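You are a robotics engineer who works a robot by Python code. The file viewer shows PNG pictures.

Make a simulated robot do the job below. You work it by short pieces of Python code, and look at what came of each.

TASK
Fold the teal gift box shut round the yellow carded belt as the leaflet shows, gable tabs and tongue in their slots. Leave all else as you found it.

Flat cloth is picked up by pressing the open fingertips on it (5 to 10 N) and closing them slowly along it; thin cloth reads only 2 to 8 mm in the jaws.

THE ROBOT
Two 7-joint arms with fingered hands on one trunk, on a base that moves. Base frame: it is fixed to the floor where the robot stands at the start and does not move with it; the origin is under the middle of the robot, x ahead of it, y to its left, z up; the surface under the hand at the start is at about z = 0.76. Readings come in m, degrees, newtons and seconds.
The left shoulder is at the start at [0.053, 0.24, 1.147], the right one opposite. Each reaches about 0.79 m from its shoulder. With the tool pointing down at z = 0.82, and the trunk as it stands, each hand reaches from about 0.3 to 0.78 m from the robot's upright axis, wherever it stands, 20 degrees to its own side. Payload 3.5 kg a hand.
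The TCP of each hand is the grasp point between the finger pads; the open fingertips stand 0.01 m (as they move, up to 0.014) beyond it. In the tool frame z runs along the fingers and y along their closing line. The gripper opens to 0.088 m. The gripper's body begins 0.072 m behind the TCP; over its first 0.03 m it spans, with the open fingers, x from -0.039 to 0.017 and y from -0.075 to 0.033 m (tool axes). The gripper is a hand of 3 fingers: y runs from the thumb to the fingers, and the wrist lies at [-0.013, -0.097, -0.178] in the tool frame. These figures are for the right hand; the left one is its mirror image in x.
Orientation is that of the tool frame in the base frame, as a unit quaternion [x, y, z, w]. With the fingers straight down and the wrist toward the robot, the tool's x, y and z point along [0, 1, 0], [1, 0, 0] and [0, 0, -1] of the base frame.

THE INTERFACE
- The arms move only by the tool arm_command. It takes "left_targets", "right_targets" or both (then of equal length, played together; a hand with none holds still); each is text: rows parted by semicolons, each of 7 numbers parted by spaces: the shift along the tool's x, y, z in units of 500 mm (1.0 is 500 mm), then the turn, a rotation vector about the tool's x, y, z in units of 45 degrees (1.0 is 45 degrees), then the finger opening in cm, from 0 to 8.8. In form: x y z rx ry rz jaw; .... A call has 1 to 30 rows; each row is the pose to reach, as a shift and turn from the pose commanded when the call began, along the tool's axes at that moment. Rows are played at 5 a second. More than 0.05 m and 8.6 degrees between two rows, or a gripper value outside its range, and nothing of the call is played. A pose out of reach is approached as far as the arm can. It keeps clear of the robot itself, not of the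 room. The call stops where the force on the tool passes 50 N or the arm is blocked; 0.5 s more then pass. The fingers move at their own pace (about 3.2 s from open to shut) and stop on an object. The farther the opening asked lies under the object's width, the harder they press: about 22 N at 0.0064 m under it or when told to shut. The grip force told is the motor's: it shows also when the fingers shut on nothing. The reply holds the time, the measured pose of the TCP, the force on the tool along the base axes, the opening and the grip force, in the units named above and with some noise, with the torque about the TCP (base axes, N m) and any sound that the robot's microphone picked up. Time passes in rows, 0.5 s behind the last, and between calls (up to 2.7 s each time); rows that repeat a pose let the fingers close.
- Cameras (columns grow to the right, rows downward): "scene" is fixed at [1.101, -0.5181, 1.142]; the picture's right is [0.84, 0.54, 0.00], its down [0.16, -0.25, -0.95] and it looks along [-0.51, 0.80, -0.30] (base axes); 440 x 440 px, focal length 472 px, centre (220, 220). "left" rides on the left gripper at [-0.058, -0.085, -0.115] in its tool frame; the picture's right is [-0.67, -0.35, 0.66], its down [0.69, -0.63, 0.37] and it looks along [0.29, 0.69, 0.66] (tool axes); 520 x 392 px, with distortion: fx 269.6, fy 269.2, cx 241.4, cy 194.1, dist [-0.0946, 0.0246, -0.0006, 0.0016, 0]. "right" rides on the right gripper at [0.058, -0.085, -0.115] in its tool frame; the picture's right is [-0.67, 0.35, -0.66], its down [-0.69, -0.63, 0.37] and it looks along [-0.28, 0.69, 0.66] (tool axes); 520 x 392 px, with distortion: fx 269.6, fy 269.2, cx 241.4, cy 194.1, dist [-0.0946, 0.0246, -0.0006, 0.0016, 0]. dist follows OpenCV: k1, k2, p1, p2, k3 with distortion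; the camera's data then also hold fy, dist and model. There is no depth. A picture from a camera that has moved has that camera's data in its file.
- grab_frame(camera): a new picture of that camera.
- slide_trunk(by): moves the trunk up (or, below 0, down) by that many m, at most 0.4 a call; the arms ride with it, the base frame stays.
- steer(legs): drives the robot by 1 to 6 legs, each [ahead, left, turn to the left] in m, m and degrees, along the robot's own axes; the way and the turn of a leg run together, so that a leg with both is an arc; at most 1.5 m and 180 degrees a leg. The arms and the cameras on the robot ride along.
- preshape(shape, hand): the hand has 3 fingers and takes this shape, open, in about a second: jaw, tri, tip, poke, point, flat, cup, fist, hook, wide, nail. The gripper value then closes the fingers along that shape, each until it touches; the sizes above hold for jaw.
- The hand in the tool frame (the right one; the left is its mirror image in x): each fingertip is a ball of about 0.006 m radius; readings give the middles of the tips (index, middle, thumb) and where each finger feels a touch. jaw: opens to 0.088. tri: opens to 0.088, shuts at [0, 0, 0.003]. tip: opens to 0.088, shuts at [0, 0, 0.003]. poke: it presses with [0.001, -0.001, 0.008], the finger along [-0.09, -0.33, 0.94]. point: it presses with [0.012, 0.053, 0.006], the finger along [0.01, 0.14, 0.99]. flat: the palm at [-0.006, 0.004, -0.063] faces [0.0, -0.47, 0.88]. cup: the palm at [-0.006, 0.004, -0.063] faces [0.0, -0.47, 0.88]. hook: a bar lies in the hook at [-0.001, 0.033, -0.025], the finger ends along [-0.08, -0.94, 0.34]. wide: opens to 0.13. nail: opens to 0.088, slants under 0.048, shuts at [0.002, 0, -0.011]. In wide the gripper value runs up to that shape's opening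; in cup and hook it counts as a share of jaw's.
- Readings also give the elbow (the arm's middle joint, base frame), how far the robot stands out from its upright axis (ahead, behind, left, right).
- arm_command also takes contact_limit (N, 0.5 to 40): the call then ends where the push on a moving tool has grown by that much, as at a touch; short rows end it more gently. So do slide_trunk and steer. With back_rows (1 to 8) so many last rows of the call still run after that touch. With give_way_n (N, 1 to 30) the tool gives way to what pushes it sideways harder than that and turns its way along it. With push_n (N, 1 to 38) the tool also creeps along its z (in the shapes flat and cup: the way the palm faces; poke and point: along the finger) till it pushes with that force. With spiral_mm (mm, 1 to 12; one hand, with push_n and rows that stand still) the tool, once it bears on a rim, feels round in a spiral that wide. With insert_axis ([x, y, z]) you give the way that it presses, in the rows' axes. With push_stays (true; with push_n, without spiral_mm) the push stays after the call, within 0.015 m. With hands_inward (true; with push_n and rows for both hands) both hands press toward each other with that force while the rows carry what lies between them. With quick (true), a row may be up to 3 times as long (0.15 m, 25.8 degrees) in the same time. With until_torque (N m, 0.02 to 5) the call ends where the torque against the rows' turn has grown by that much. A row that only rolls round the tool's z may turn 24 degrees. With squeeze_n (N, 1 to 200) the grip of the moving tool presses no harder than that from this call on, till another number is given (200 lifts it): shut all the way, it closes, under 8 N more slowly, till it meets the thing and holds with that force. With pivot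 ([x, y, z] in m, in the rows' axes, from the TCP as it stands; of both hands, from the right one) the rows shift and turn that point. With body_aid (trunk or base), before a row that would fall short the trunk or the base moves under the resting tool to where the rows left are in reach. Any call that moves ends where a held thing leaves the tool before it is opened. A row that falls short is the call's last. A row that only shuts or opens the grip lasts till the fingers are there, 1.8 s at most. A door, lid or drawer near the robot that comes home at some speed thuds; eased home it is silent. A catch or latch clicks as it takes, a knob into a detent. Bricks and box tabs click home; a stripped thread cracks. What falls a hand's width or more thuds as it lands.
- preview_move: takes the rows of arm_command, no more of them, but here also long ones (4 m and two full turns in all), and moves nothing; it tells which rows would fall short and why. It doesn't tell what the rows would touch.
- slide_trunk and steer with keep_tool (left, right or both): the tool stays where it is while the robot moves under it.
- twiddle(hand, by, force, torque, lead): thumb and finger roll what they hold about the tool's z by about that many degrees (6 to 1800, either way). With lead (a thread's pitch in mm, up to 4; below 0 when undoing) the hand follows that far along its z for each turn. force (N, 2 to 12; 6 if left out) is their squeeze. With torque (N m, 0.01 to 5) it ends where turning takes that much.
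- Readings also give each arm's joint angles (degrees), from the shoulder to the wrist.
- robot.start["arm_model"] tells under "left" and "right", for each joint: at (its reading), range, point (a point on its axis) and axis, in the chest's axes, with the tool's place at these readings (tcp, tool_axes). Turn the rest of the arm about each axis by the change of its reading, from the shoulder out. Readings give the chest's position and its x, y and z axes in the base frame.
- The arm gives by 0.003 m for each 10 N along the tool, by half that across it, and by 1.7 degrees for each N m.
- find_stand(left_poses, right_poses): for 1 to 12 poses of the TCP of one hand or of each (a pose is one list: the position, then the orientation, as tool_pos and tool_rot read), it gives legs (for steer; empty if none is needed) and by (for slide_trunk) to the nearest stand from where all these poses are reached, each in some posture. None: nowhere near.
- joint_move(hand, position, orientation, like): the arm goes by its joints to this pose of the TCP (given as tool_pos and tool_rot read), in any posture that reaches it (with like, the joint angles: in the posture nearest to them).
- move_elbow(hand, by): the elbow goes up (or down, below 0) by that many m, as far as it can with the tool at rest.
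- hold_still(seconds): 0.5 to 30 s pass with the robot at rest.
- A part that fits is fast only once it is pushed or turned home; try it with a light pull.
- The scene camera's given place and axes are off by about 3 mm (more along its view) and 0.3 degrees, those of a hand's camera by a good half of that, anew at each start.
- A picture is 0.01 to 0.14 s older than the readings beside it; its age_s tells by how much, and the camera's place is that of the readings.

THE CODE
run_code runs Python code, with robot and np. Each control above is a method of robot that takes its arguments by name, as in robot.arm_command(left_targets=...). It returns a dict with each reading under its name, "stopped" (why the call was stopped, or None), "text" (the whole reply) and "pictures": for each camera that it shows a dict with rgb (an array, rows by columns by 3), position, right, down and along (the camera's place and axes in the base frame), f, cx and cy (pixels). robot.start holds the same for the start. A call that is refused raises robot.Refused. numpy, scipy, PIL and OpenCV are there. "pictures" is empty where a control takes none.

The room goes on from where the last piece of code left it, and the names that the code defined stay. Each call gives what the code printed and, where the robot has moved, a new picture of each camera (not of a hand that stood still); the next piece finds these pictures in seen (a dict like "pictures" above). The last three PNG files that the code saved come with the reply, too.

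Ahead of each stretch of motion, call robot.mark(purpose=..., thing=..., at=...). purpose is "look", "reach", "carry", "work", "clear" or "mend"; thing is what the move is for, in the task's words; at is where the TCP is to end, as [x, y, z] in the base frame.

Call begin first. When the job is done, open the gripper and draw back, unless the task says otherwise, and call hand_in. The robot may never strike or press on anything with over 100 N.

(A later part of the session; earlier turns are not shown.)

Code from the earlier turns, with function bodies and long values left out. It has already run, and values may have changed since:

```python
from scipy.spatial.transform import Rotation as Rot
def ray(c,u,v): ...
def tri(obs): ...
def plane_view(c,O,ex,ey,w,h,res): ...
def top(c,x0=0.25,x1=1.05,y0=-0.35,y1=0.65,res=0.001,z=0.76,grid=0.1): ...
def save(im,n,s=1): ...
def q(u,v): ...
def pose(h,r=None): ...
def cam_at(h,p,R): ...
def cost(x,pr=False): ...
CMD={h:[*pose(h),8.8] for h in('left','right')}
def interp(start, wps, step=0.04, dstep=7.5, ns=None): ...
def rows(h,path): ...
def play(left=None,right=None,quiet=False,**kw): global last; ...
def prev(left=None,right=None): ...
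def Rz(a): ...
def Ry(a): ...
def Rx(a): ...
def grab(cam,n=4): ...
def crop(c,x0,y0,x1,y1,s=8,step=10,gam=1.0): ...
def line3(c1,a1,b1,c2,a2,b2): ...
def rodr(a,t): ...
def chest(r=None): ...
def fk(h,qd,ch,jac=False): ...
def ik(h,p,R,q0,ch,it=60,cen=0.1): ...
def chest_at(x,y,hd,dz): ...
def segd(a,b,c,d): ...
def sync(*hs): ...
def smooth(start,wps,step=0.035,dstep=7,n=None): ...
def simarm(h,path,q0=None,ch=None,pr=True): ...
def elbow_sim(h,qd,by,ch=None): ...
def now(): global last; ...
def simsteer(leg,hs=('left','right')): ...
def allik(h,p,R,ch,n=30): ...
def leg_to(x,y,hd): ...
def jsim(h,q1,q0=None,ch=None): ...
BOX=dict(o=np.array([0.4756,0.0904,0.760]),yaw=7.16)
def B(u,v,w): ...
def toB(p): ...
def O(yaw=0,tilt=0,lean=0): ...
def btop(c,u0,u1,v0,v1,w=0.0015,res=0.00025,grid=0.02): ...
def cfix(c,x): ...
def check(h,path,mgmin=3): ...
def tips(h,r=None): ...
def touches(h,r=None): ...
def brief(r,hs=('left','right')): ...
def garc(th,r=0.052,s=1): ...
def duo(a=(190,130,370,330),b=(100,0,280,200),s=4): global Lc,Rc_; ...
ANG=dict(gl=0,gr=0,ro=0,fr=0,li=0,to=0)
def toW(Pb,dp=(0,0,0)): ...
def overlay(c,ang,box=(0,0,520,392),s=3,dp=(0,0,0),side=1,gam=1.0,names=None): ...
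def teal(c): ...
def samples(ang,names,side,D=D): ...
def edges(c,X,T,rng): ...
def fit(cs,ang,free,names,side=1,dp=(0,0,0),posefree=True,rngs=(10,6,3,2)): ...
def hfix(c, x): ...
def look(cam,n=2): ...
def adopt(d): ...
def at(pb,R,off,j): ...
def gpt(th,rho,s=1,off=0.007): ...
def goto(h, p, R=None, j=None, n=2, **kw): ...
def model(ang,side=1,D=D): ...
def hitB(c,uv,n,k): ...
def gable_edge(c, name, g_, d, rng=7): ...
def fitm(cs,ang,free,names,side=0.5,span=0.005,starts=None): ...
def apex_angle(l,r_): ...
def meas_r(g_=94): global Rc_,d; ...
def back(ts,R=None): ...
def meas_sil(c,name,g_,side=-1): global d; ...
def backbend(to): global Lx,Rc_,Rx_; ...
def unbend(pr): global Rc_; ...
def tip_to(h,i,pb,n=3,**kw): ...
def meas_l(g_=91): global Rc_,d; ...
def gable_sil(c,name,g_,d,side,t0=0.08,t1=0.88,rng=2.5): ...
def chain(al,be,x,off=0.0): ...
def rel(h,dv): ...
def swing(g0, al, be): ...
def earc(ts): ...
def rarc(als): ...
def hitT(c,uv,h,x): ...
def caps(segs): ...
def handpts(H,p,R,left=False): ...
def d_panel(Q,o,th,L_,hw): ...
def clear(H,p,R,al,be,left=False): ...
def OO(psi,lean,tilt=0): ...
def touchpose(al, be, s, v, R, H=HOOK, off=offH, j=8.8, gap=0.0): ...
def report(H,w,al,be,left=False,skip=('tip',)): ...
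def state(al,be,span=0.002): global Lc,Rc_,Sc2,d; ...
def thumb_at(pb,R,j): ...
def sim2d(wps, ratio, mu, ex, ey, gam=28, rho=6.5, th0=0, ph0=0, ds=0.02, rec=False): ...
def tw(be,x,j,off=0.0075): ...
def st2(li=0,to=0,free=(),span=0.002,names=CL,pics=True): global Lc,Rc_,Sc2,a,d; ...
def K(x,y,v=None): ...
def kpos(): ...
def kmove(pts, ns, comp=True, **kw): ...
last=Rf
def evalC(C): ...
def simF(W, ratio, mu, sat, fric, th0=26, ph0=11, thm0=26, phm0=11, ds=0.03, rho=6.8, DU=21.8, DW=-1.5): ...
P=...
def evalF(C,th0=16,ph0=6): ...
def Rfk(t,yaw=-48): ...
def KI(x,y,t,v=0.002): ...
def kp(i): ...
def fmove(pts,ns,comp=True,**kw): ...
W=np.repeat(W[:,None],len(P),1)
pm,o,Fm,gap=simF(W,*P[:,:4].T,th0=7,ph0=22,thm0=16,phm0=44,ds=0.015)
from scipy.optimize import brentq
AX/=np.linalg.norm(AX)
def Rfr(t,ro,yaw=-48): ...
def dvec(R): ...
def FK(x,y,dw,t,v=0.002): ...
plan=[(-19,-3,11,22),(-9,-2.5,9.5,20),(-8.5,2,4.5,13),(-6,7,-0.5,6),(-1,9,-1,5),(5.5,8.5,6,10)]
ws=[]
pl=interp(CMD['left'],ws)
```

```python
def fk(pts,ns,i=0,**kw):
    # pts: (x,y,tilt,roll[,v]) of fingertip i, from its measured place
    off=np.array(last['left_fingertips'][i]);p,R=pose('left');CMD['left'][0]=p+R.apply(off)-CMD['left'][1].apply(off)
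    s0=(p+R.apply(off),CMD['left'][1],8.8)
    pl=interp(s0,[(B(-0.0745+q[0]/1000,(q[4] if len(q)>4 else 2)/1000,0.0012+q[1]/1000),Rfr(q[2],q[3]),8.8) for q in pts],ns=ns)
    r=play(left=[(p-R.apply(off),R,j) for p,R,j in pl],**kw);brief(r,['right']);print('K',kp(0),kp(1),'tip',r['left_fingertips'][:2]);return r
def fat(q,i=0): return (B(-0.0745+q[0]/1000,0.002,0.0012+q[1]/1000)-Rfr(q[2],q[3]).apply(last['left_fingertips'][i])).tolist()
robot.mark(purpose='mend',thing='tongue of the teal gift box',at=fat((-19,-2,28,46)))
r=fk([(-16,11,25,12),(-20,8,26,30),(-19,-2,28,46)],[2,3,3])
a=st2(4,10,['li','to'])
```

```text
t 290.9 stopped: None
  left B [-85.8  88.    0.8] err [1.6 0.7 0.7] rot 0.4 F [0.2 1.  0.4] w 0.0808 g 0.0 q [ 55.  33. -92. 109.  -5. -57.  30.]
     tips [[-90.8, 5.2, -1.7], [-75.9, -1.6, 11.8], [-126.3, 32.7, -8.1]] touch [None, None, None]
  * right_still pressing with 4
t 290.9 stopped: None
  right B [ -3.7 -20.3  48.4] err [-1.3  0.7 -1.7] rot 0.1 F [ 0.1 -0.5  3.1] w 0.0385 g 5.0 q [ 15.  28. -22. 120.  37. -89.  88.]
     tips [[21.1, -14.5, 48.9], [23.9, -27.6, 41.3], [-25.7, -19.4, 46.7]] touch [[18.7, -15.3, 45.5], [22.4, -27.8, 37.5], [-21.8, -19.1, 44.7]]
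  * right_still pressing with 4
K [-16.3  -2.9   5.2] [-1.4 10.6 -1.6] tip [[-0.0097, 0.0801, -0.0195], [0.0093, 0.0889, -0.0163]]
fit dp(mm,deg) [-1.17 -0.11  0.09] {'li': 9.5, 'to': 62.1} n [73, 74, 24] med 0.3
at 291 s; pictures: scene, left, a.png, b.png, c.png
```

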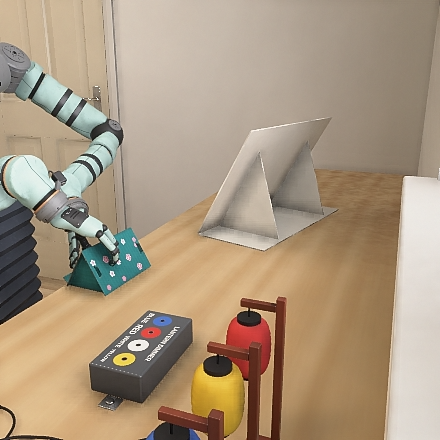

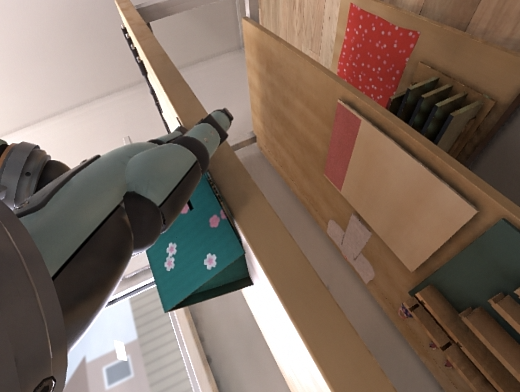

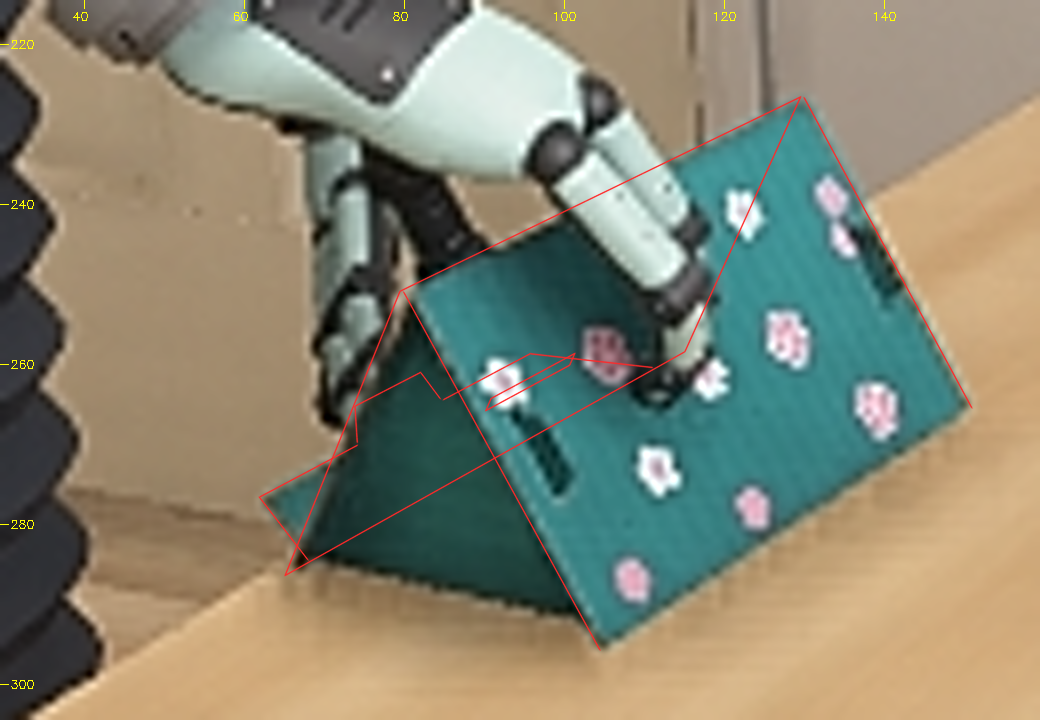

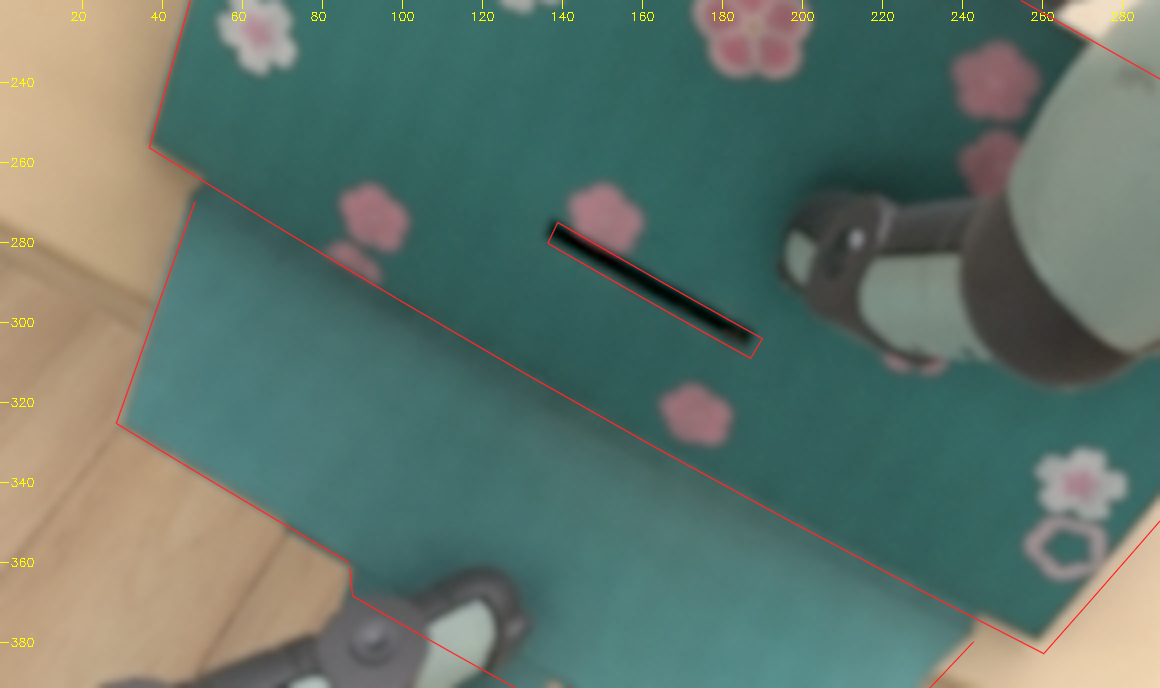

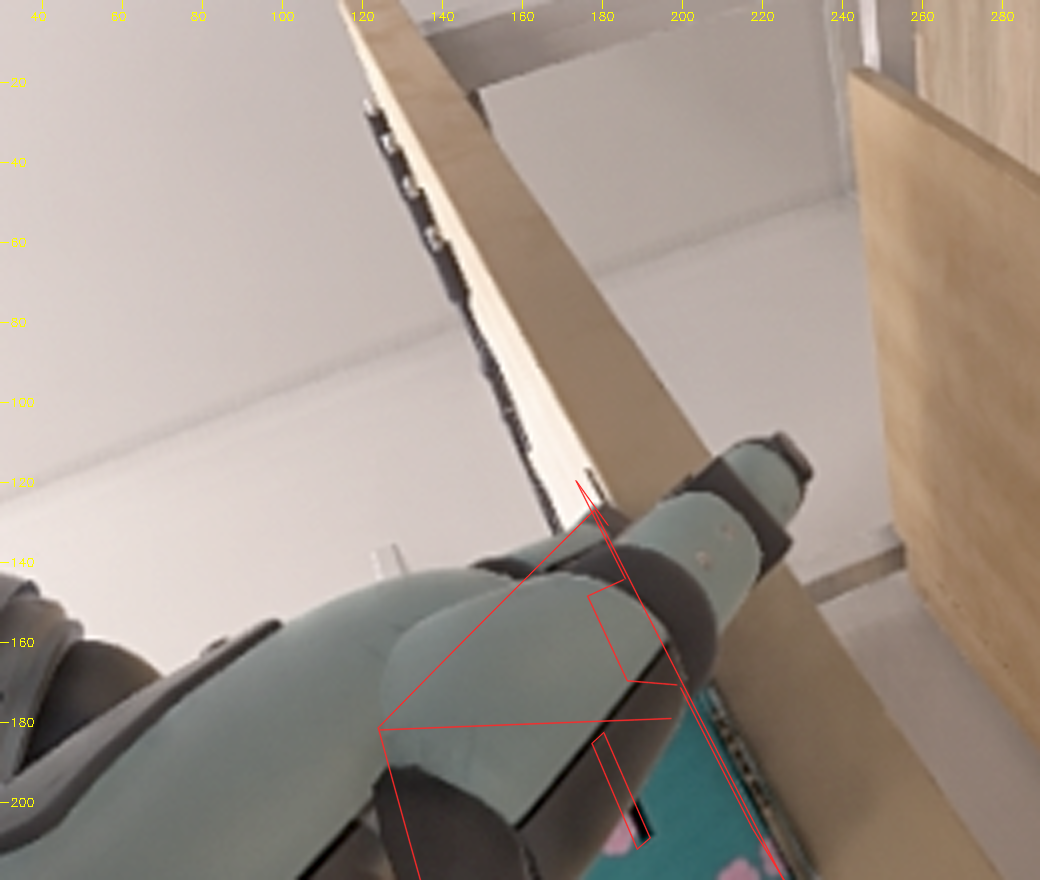

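```python
print(dvec(Rfr(25,42)),dvec(Rfr(16,22)))
robot.mark(purpose='work',thing='tongue of the teal gift box',at=fat((-8,1,16,22)))
r=fk([(-9,-3.5,26,43,3),(-8,1,16,22,2)],[3,5],contact_limit=10)
a=st2(4,60,['li','to'])
```

```text
[16.2097 -5.552  12.454 ] [19.967   0.3337  7.0632]
t 293.7 stopped: None
  left B [-100.4   79.5  -18. ] err [-0.4 -1.3 -1. ] rot 0.5 F [-0.2 -1.7  2.3] w 0.0808 g 0.1 q [ 56.  33. -87. 108.  17. -52.  40.]
     tips [[-83.5, 0.4, 0.8], [-63.7, 0.8, 8.0], [-125.0, 18.6, 3.7]] touch [[-84.3, 1.0, 7.7], [-63.3, -0.3, 3.8], None]
  * right_still pressing with 4
t 293.7 stopped: None
  right B [ -3.8 -20.4  48.4] err [-1.4  0.6 -1.7] rot 0.1 F [1.3 1.  4.3] w 0.0385 g 5.6 q [ 15.  28. -22. 120.  37. -89.  87.]
     tips [[21.0, -14.6, 48.9], [23.8, -27.7, 41.3], [-25.8, -19.5, 46.7]] touch [[19.0, -14.6, 45.1], [22.1, -27.7, 37.6], [-21.3, -19.1, 44.2]]
  * right_still pressing with 4
K [-9.  -0.4  0.4] [10.8  6.8  0.8] tip [[-0.0097, 0.0801, -0.0195], [0.0093, 0.0887, -0.0164]]
fit dp(mm,deg) [-1.24 -0.04 -0.47] {'li': 13.3, 'to': 23.4} n [69, 75, 23] med 0.41
at 294 s; pictures: scene, left, a.png, b.png, c.png
```

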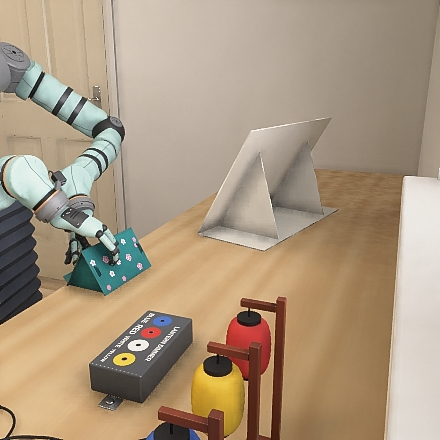

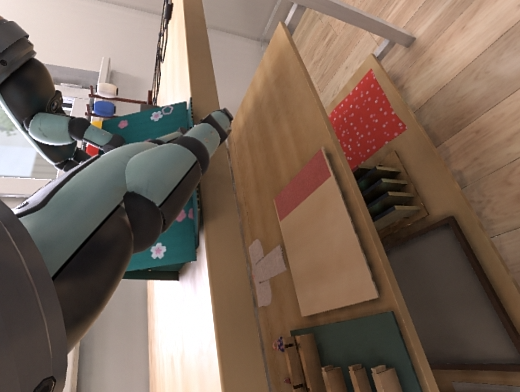

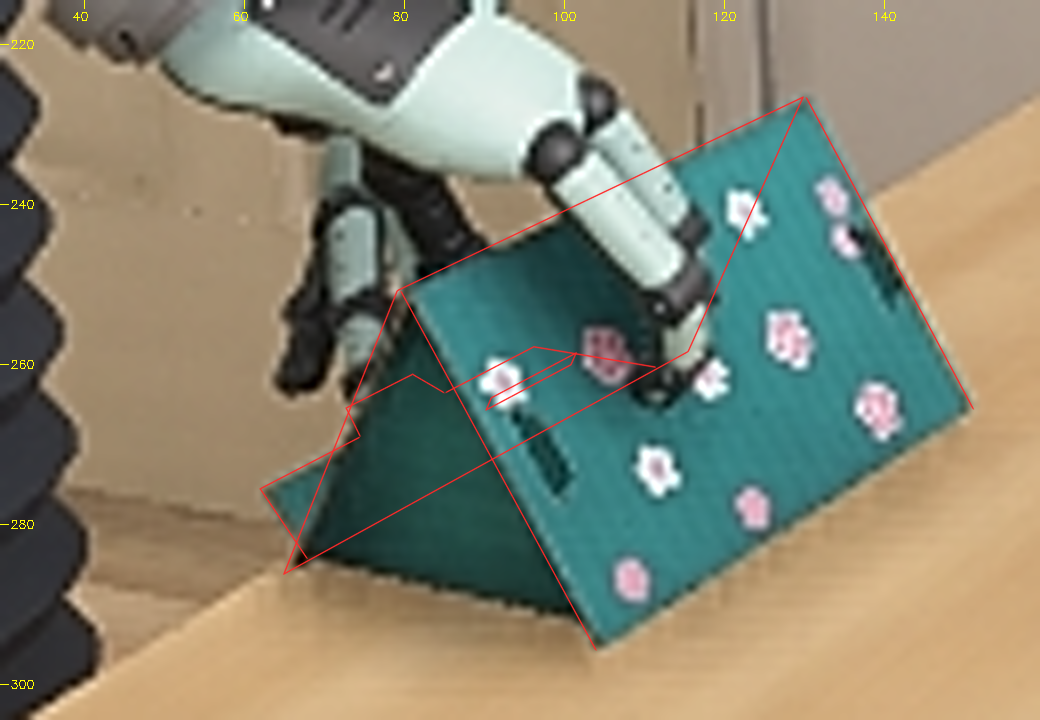

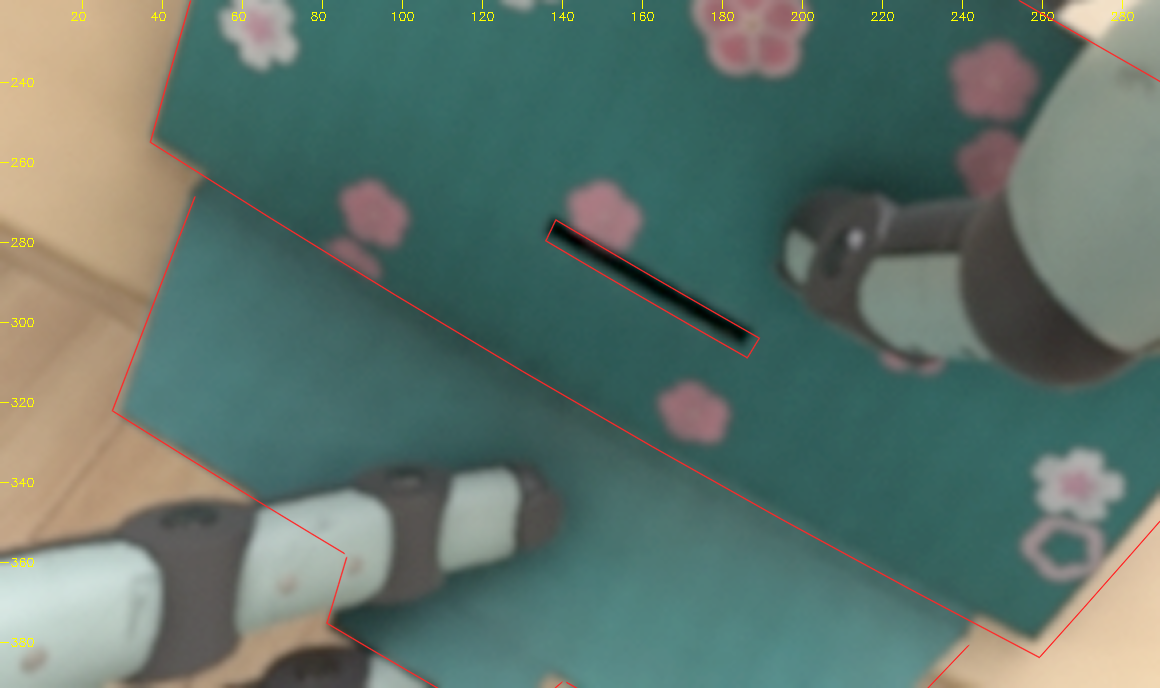

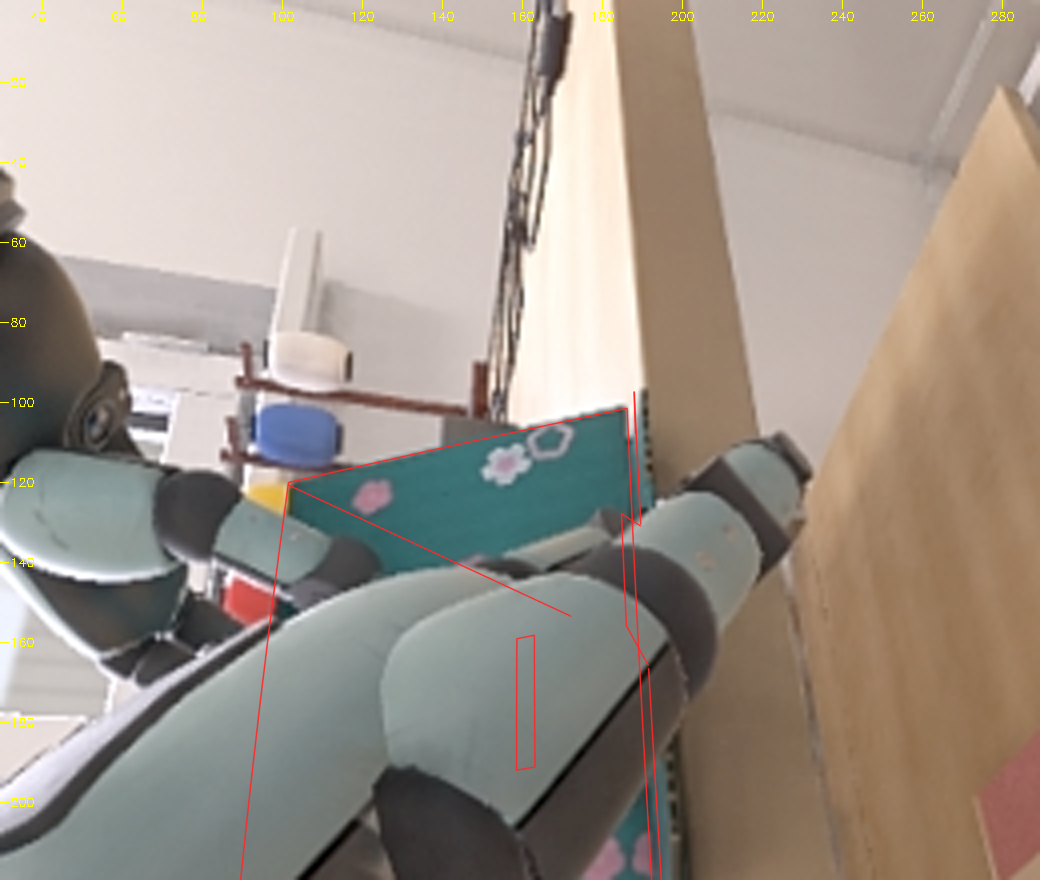

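```python
print(dvec(Rfr(7,8)))
robot.mark(purpose='work',thing='tongue of the teal gift box',at=fat((-6.5,4.5,7,8)))
r=fk([(-6.5,4.5,7,8,1)],[7],contact_limit=10)
a=st2(3,75,['li','to'])
```

```text
[20.6026  4.3369  1.1379]
t 295.7 stopped: None
  left B [-115.1   73.6  -14.9] err [1.3 1.  2. ] rot 0.6 F [-2.6 -2.4  1.8] w 0.0 g 0.1 q [ 58.  34. -84. 108.  35. -52.  45.]
     tips [[-80.5, 1.7, 7.8], [-60.7, 4.0, 10.0], [-122.3, 14.5, 20.2]] touch [[-76.7, -0.6, 11.4], [-62.4, 3.5, 7.2], None]
  * right_still pressing with 4
t 295.7 stopped: None
  right B [ -3.7 -19.9  48.2] err [-1.4  1.1 -1.9] rot 0.1 F [2.  0.1 5. ] w 0.0388 g 4.2 q [ 15.  27. -22. 120.  37. -89.  88.]
     tips [[21.1, -14.1, 48.7], [23.8, -27.2, 41.2], [-25.7, -19.0, 46.5]] touch [[18.0, -14.0, 45.3], [22.4, -27.5, 37.2], [-21.5, -17.8, 44.7]]
  * right_still pressing with 4
K [-6.   6.6  1.7] [13.8  8.8  4. ] tip [[-0.0097, 0.0801, -0.0195], [0.0078, 0.0898, -0.0176]]
fit dp(mm,deg) [-0.15  1.29 -1.15] {'li': 16.7, 'to': 58.5} n [85, 77, 34] med 0.48
at 296 s; pictures: scene, left, a.png, b.png, c.png
```

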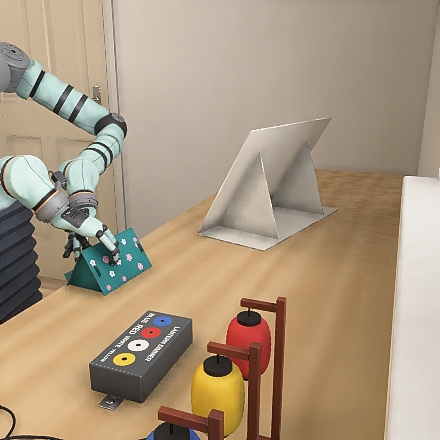

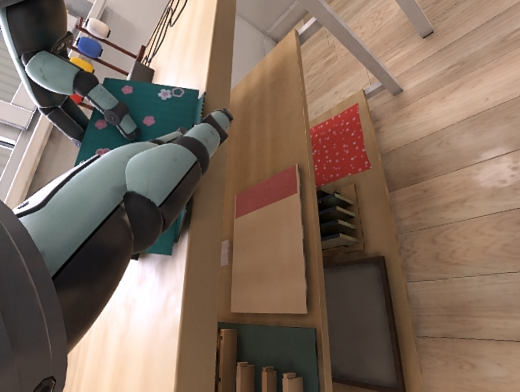

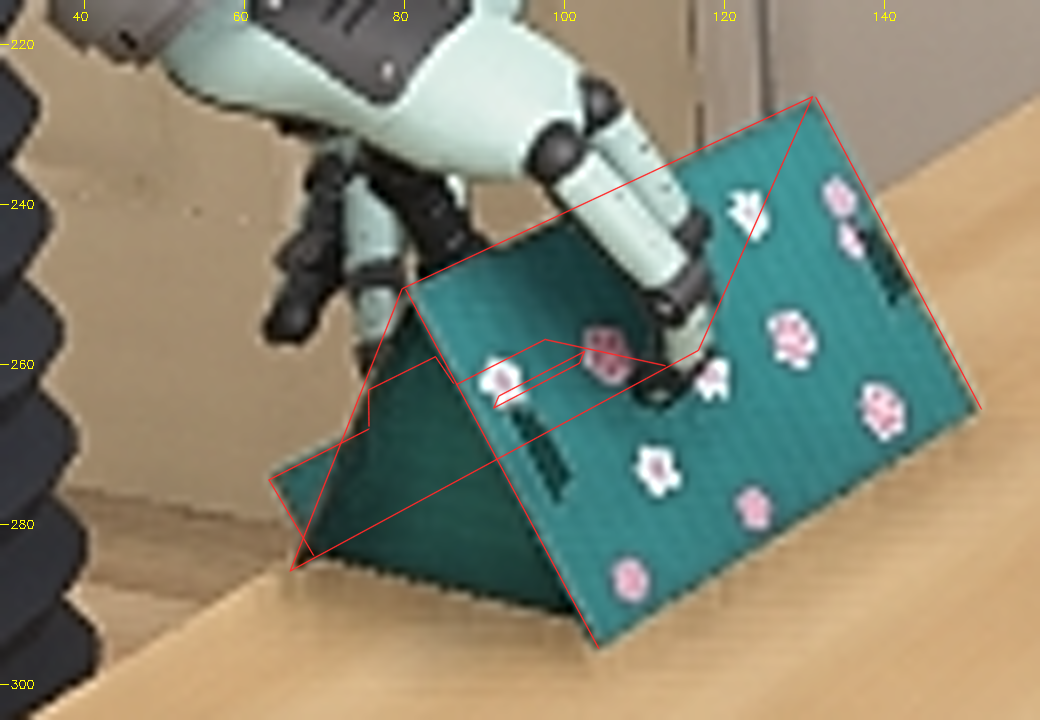

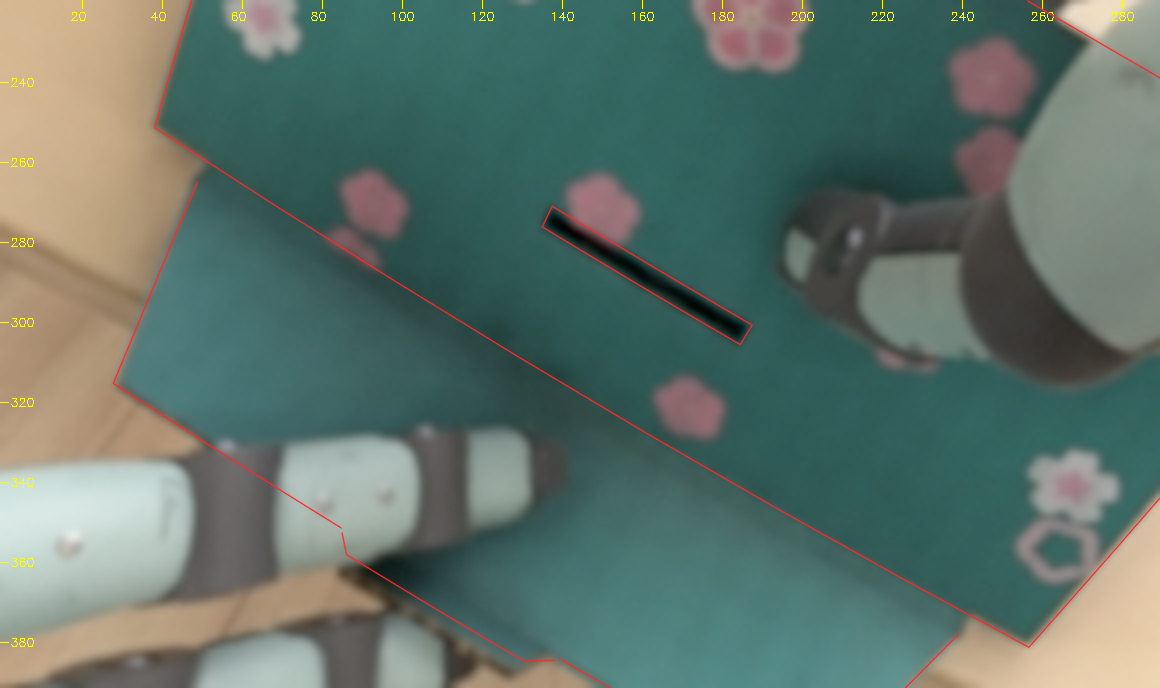

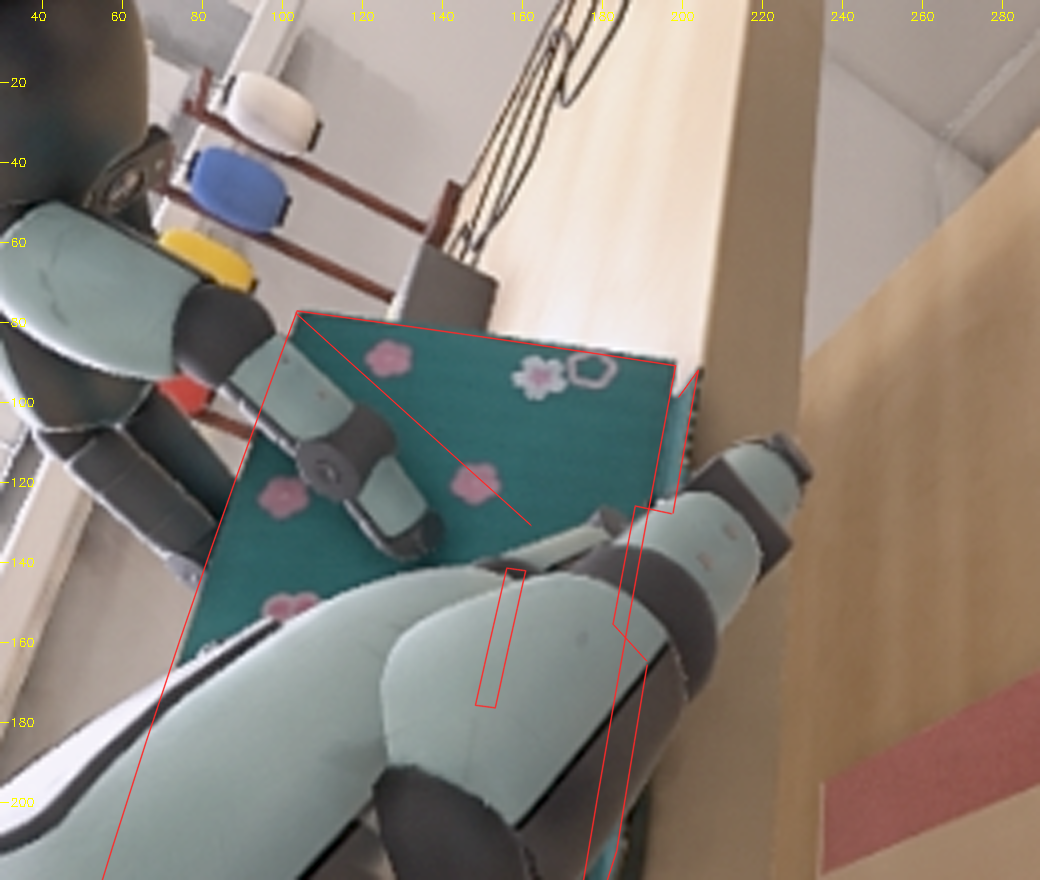

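```python
print(dvec(Rfr(0,-6)))
robot.mark(purpose='work',thing='tongue of the teal gift box',at=fat((-6.5,8,0,-6)))
r=fk([(-6.5,8,0,-6,1)],[6],contact_limit=10)
a=st2(5,85,['li','to'])
```

```text
[18.9571  5.8976 -3.1303]
t 297.9 stopped: None
  left B [-132.2   62.9  -12.3] err [ 1.2  0.7 -1.6] rot 0.9 F [-0.7 -2.   5.4] w 0.0 g 0.1 q [ 58.  33. -81. 108.  48. -55.  53.]
     tips [[-82.1, 1.4, 6.0], [-58.5, 6.4, 8.0], [-120.3, 8.9, 29.1]] touch [[-75.4, -0.1, 8.0], [-61.1, 5.4, 4.3], None]
  * right_still pressing with 4
t 297.9 stopped: None
  right B [ -3.7 -19.9  48.2] err [-1.4  1.1 -1.9] rot 0.1 F [1.7 1.8 6. ] w 0.0386 g 5.0 q [ 15.  27. -22. 120.  37. -89.  88.]
     tips [[21.9, -14.1, 47.2], [23.8, -27.2, 41.2], [-25.7, -19.0, 46.5]] touch [[18.6, -12.5, 44.7], [22.6, -27.0, 37.4], [-21.5, -17.1, 45.6]]
  * right_still pressing with 4
K [-7.6  4.8  1.4] [16.   6.8  6.4] tip [[-0.0105, 0.0789, -0.017], [0.0094, 0.0924, -0.0202]]
fit dp(mm,deg) [-0.14  1.28 -1.39] {'li': 17.5, 'to': 53.9} n [85, 77, 48] med 0.48
at 298 s; pictures: scene, left, a.png, b.png, c.png
```

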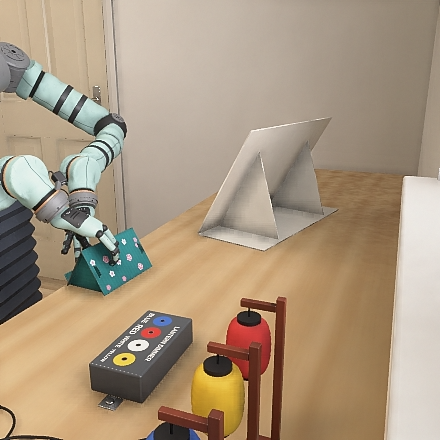

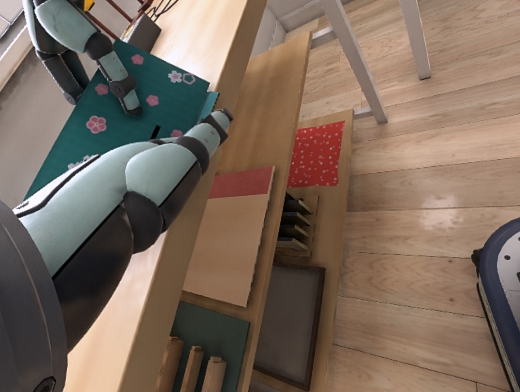

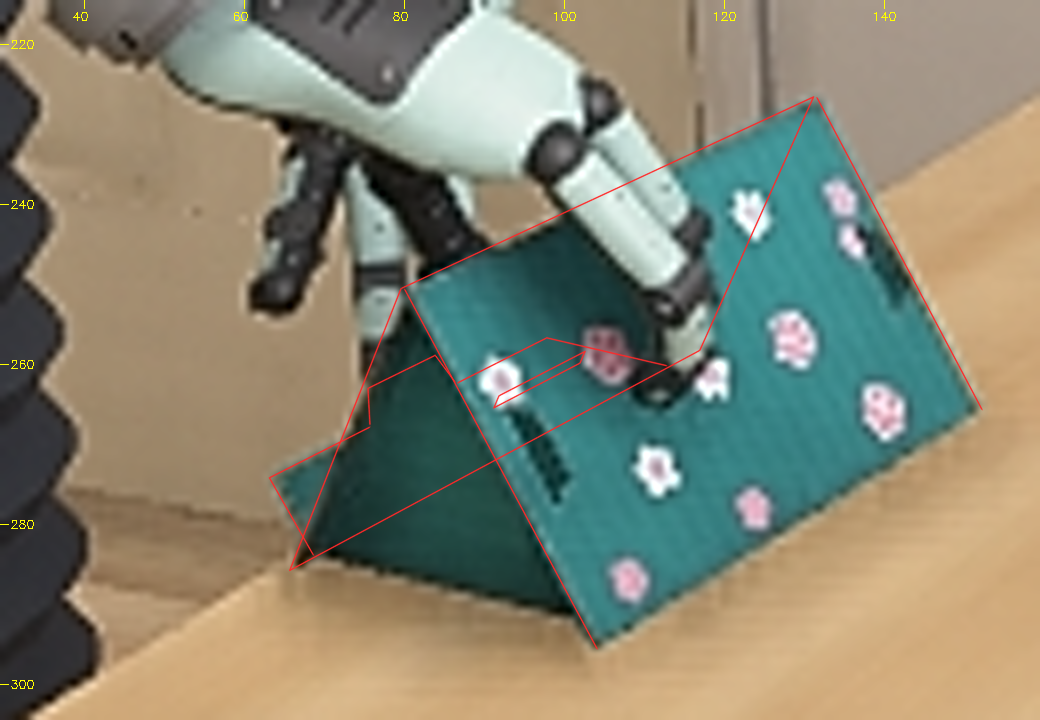

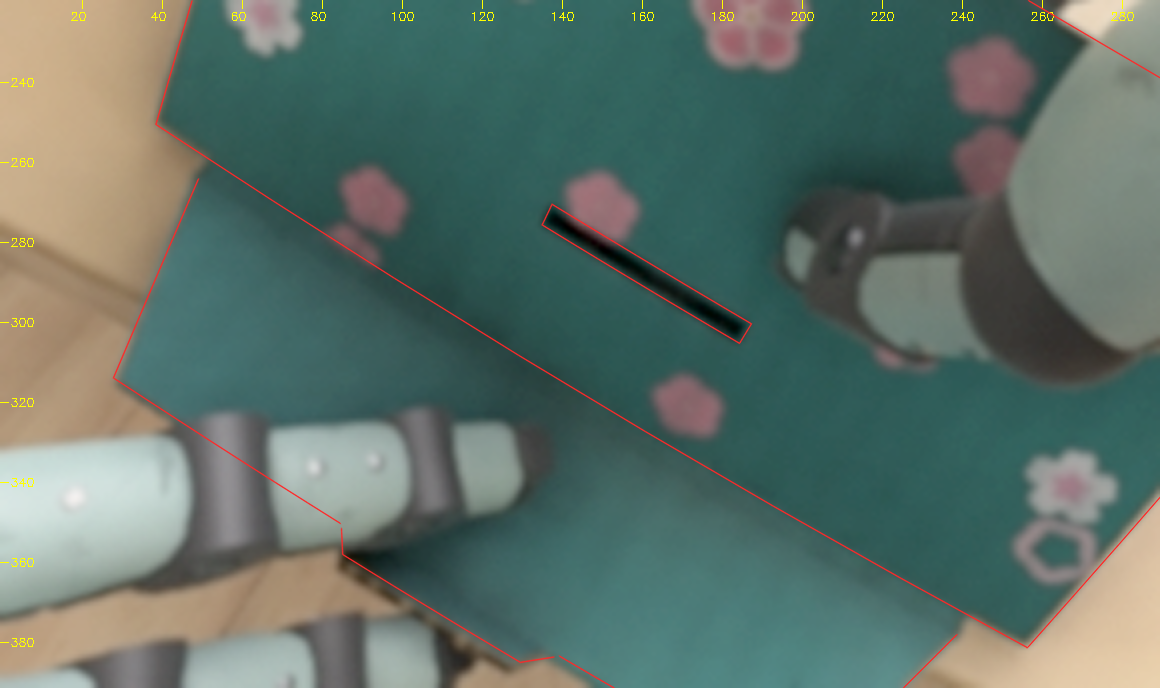

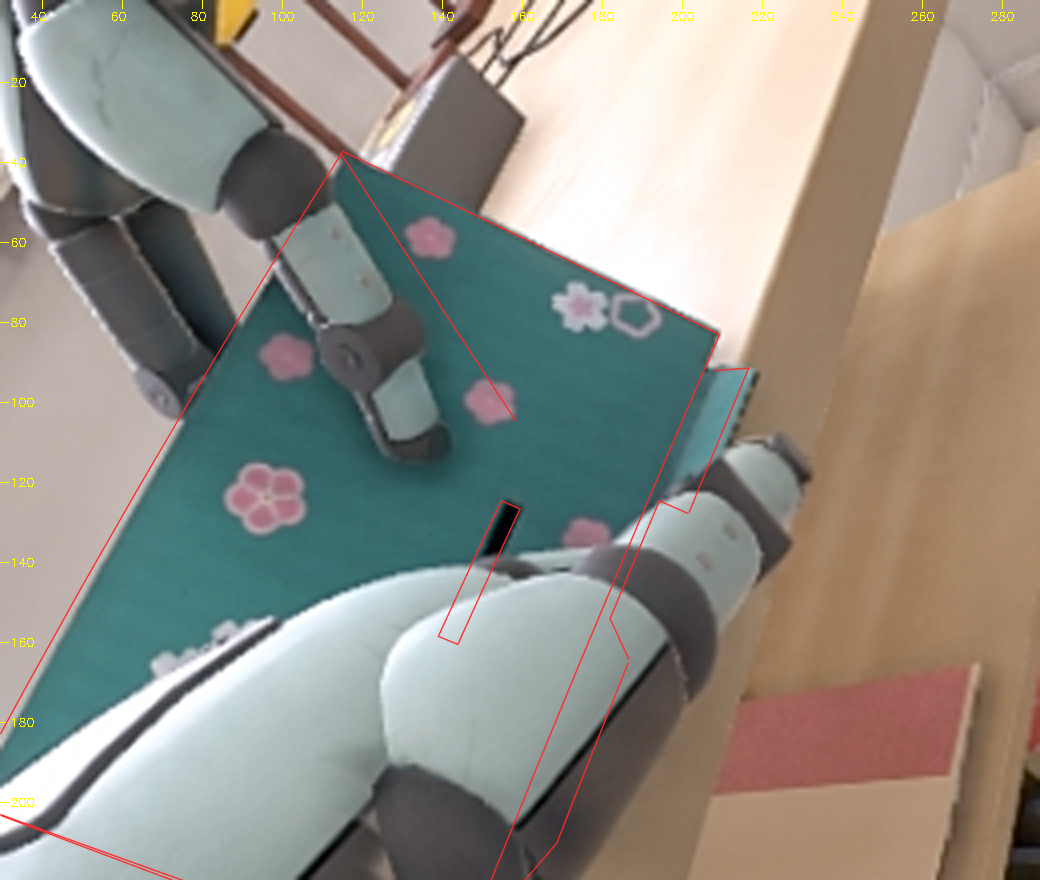

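```python
robot.mark(purpose='work',thing='tongue of the teal gift box',at=fat((-12,5,0,-3)))
r=fk([(-12,5,0,-3,1)],[3])
a=st2(3,35,['li','to'])
```

```text
t 299.1 stopped: None
  left B [-132.2   65.3  -11.3] err [ 2.3  0.8 -0.2] rot 0.5 F [ 1.  -1.8  5.2] w 0.0808 g 0.0 q [ 58.  33. -82. 108.  48. -55.  51.]
     tips [[-83.2, 1.7, 8.9], [-60.3, 6.9, 7.9], [-123.0, 9.9, 29.1]] touch [[-76.2, -0.3, 10.1], [-62.5, 7.2, 5.0], None]
  * right_still pressing with 4
t 299.1 stopped: None
  right B [ -3.9 -19.8  48.2] err [-1.6  1.2 -1.9] rot 0.0 F [0.6 2.  5.2] w 0.0384 g 5.0 q [ 15.  27. -22. 120.  37. -89.  88.]
     tips [[21.7, -13.9, 47.2], [24.4, -26.9, 43.2], [-25.9, -18.8, 46.5]] touch [[18.4, -13.0, 45.4], [22.7, -27.8, 37.3], [-21.4, -18.5, 44.7]]
  * right_still pressing with 4
K [-8.7  7.7  1.7] [14.2  6.7  6.9] tip [[-0.0094, 0.0799, -0.0194], [0.0108, 0.092, -0.019]]
fit dp(mm,deg) [-0.52  1.62 -1.72] {'li': -1.1, 'to': 64.7} n [81, 76, 36] med 0.49
at 300 s; pictures: scene, a.png, b.png, c.png
```

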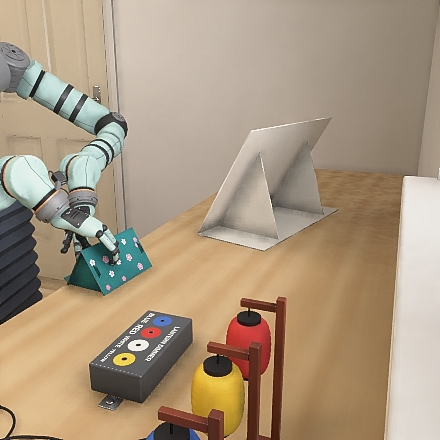

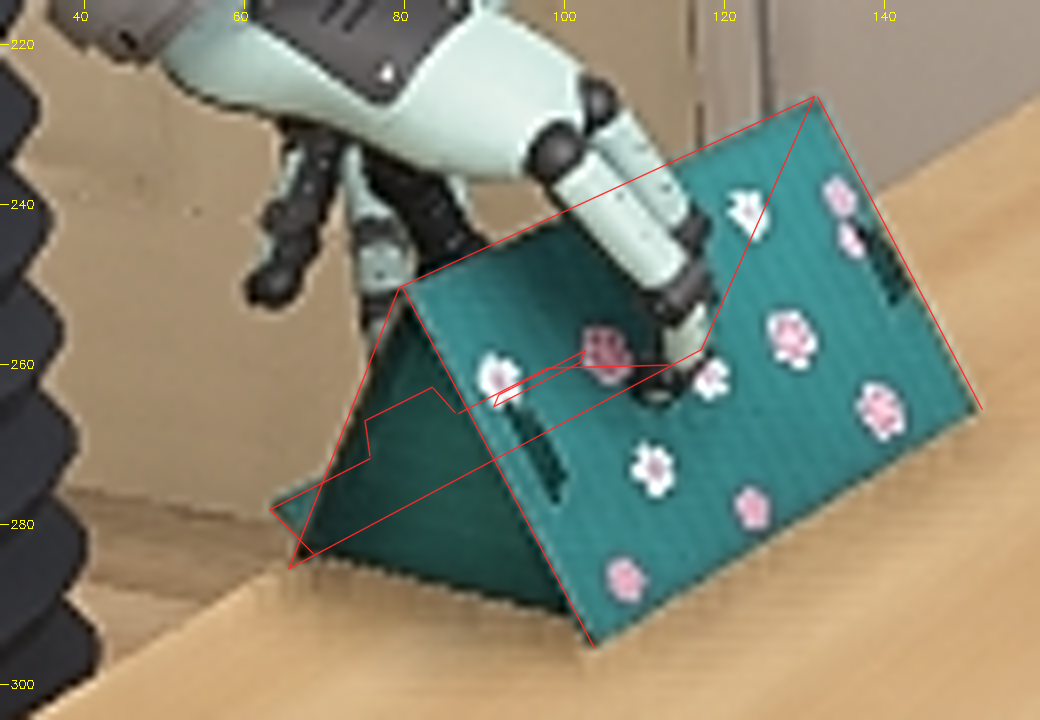

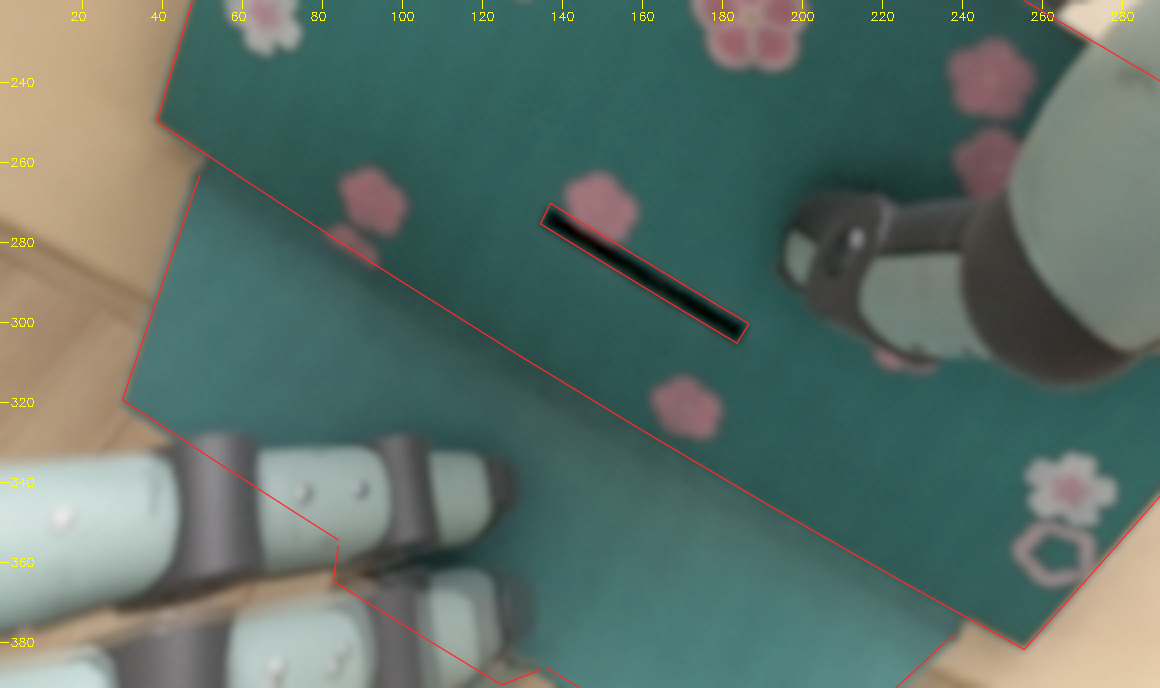

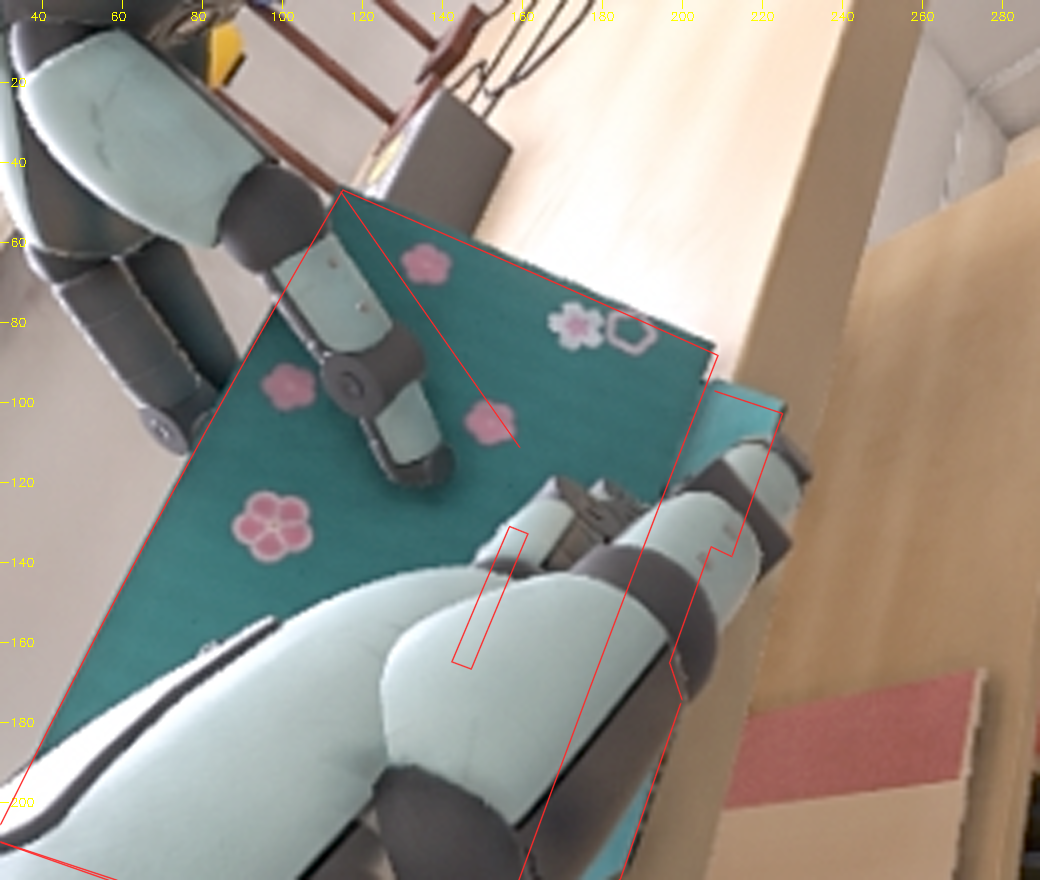

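```python
g=robot.grab_frame(camera='right');print([k for k in g])
def rd():
    global last
    g=robot.grab_frame(camera='right')
    last=g if 'left_fingertips' in g else robot.hold_still(seconds=0.5)
    brief(last);print('K',kp(0),kp(1),'tip',last['left_fingertips'][:2])
rd()
a=st2(3,35,['li','to'])
```

```text
['stopped', 'text', 'taken', 'pictures']
t 300.1 stopped: None
  left B [-131.5   64.8  -10.2] err [3.  0.3 0.9] rot 0.8 F [ 3.5 -2.1  8.5] w 0.0 g 0.0 q [ 58.  33. -82. 108.  47. -55.  52.]
     tips [[-82.1, 0.7, 12.0], [-64.7, 8.9, 3.6], [-122.1, 9.6, 30.5]] touch [None, [-65.3, 8.7, 1.1], None]
  right B [ -4.1 -19.8  48.2] err [-1.8  1.2 -1.9] rot 0.0 F [0.5 1.6 5.6] w 0.0384 g 4.9 q [ 15.  27. -22. 120.  37. -89.  88.]
     tips [[21.1, -13.5, 47.6], [24.2, -26.8, 43.2], [-26.1, -18.8, 46.5]] touch [[17.4, -13.2, 45.4], [21.7, -27.8, 38.1], [-22.3, -18.6, 43.9]]
  * right_still pressing with 4
K [-7.6 10.8  0.7] [9.8 2.4 8.9] tip [[-0.01, 0.0806, -0.0208], [0.0084, 0.0868, -0.013]]
fit dp(mm,deg) [-0.51  1.72 -1.73] {'li': -1.3, 'to': 50.9} n [81, 77, 36] med 0.33
at 300 s; pictures: scene, a.png, b.png, c.png
```

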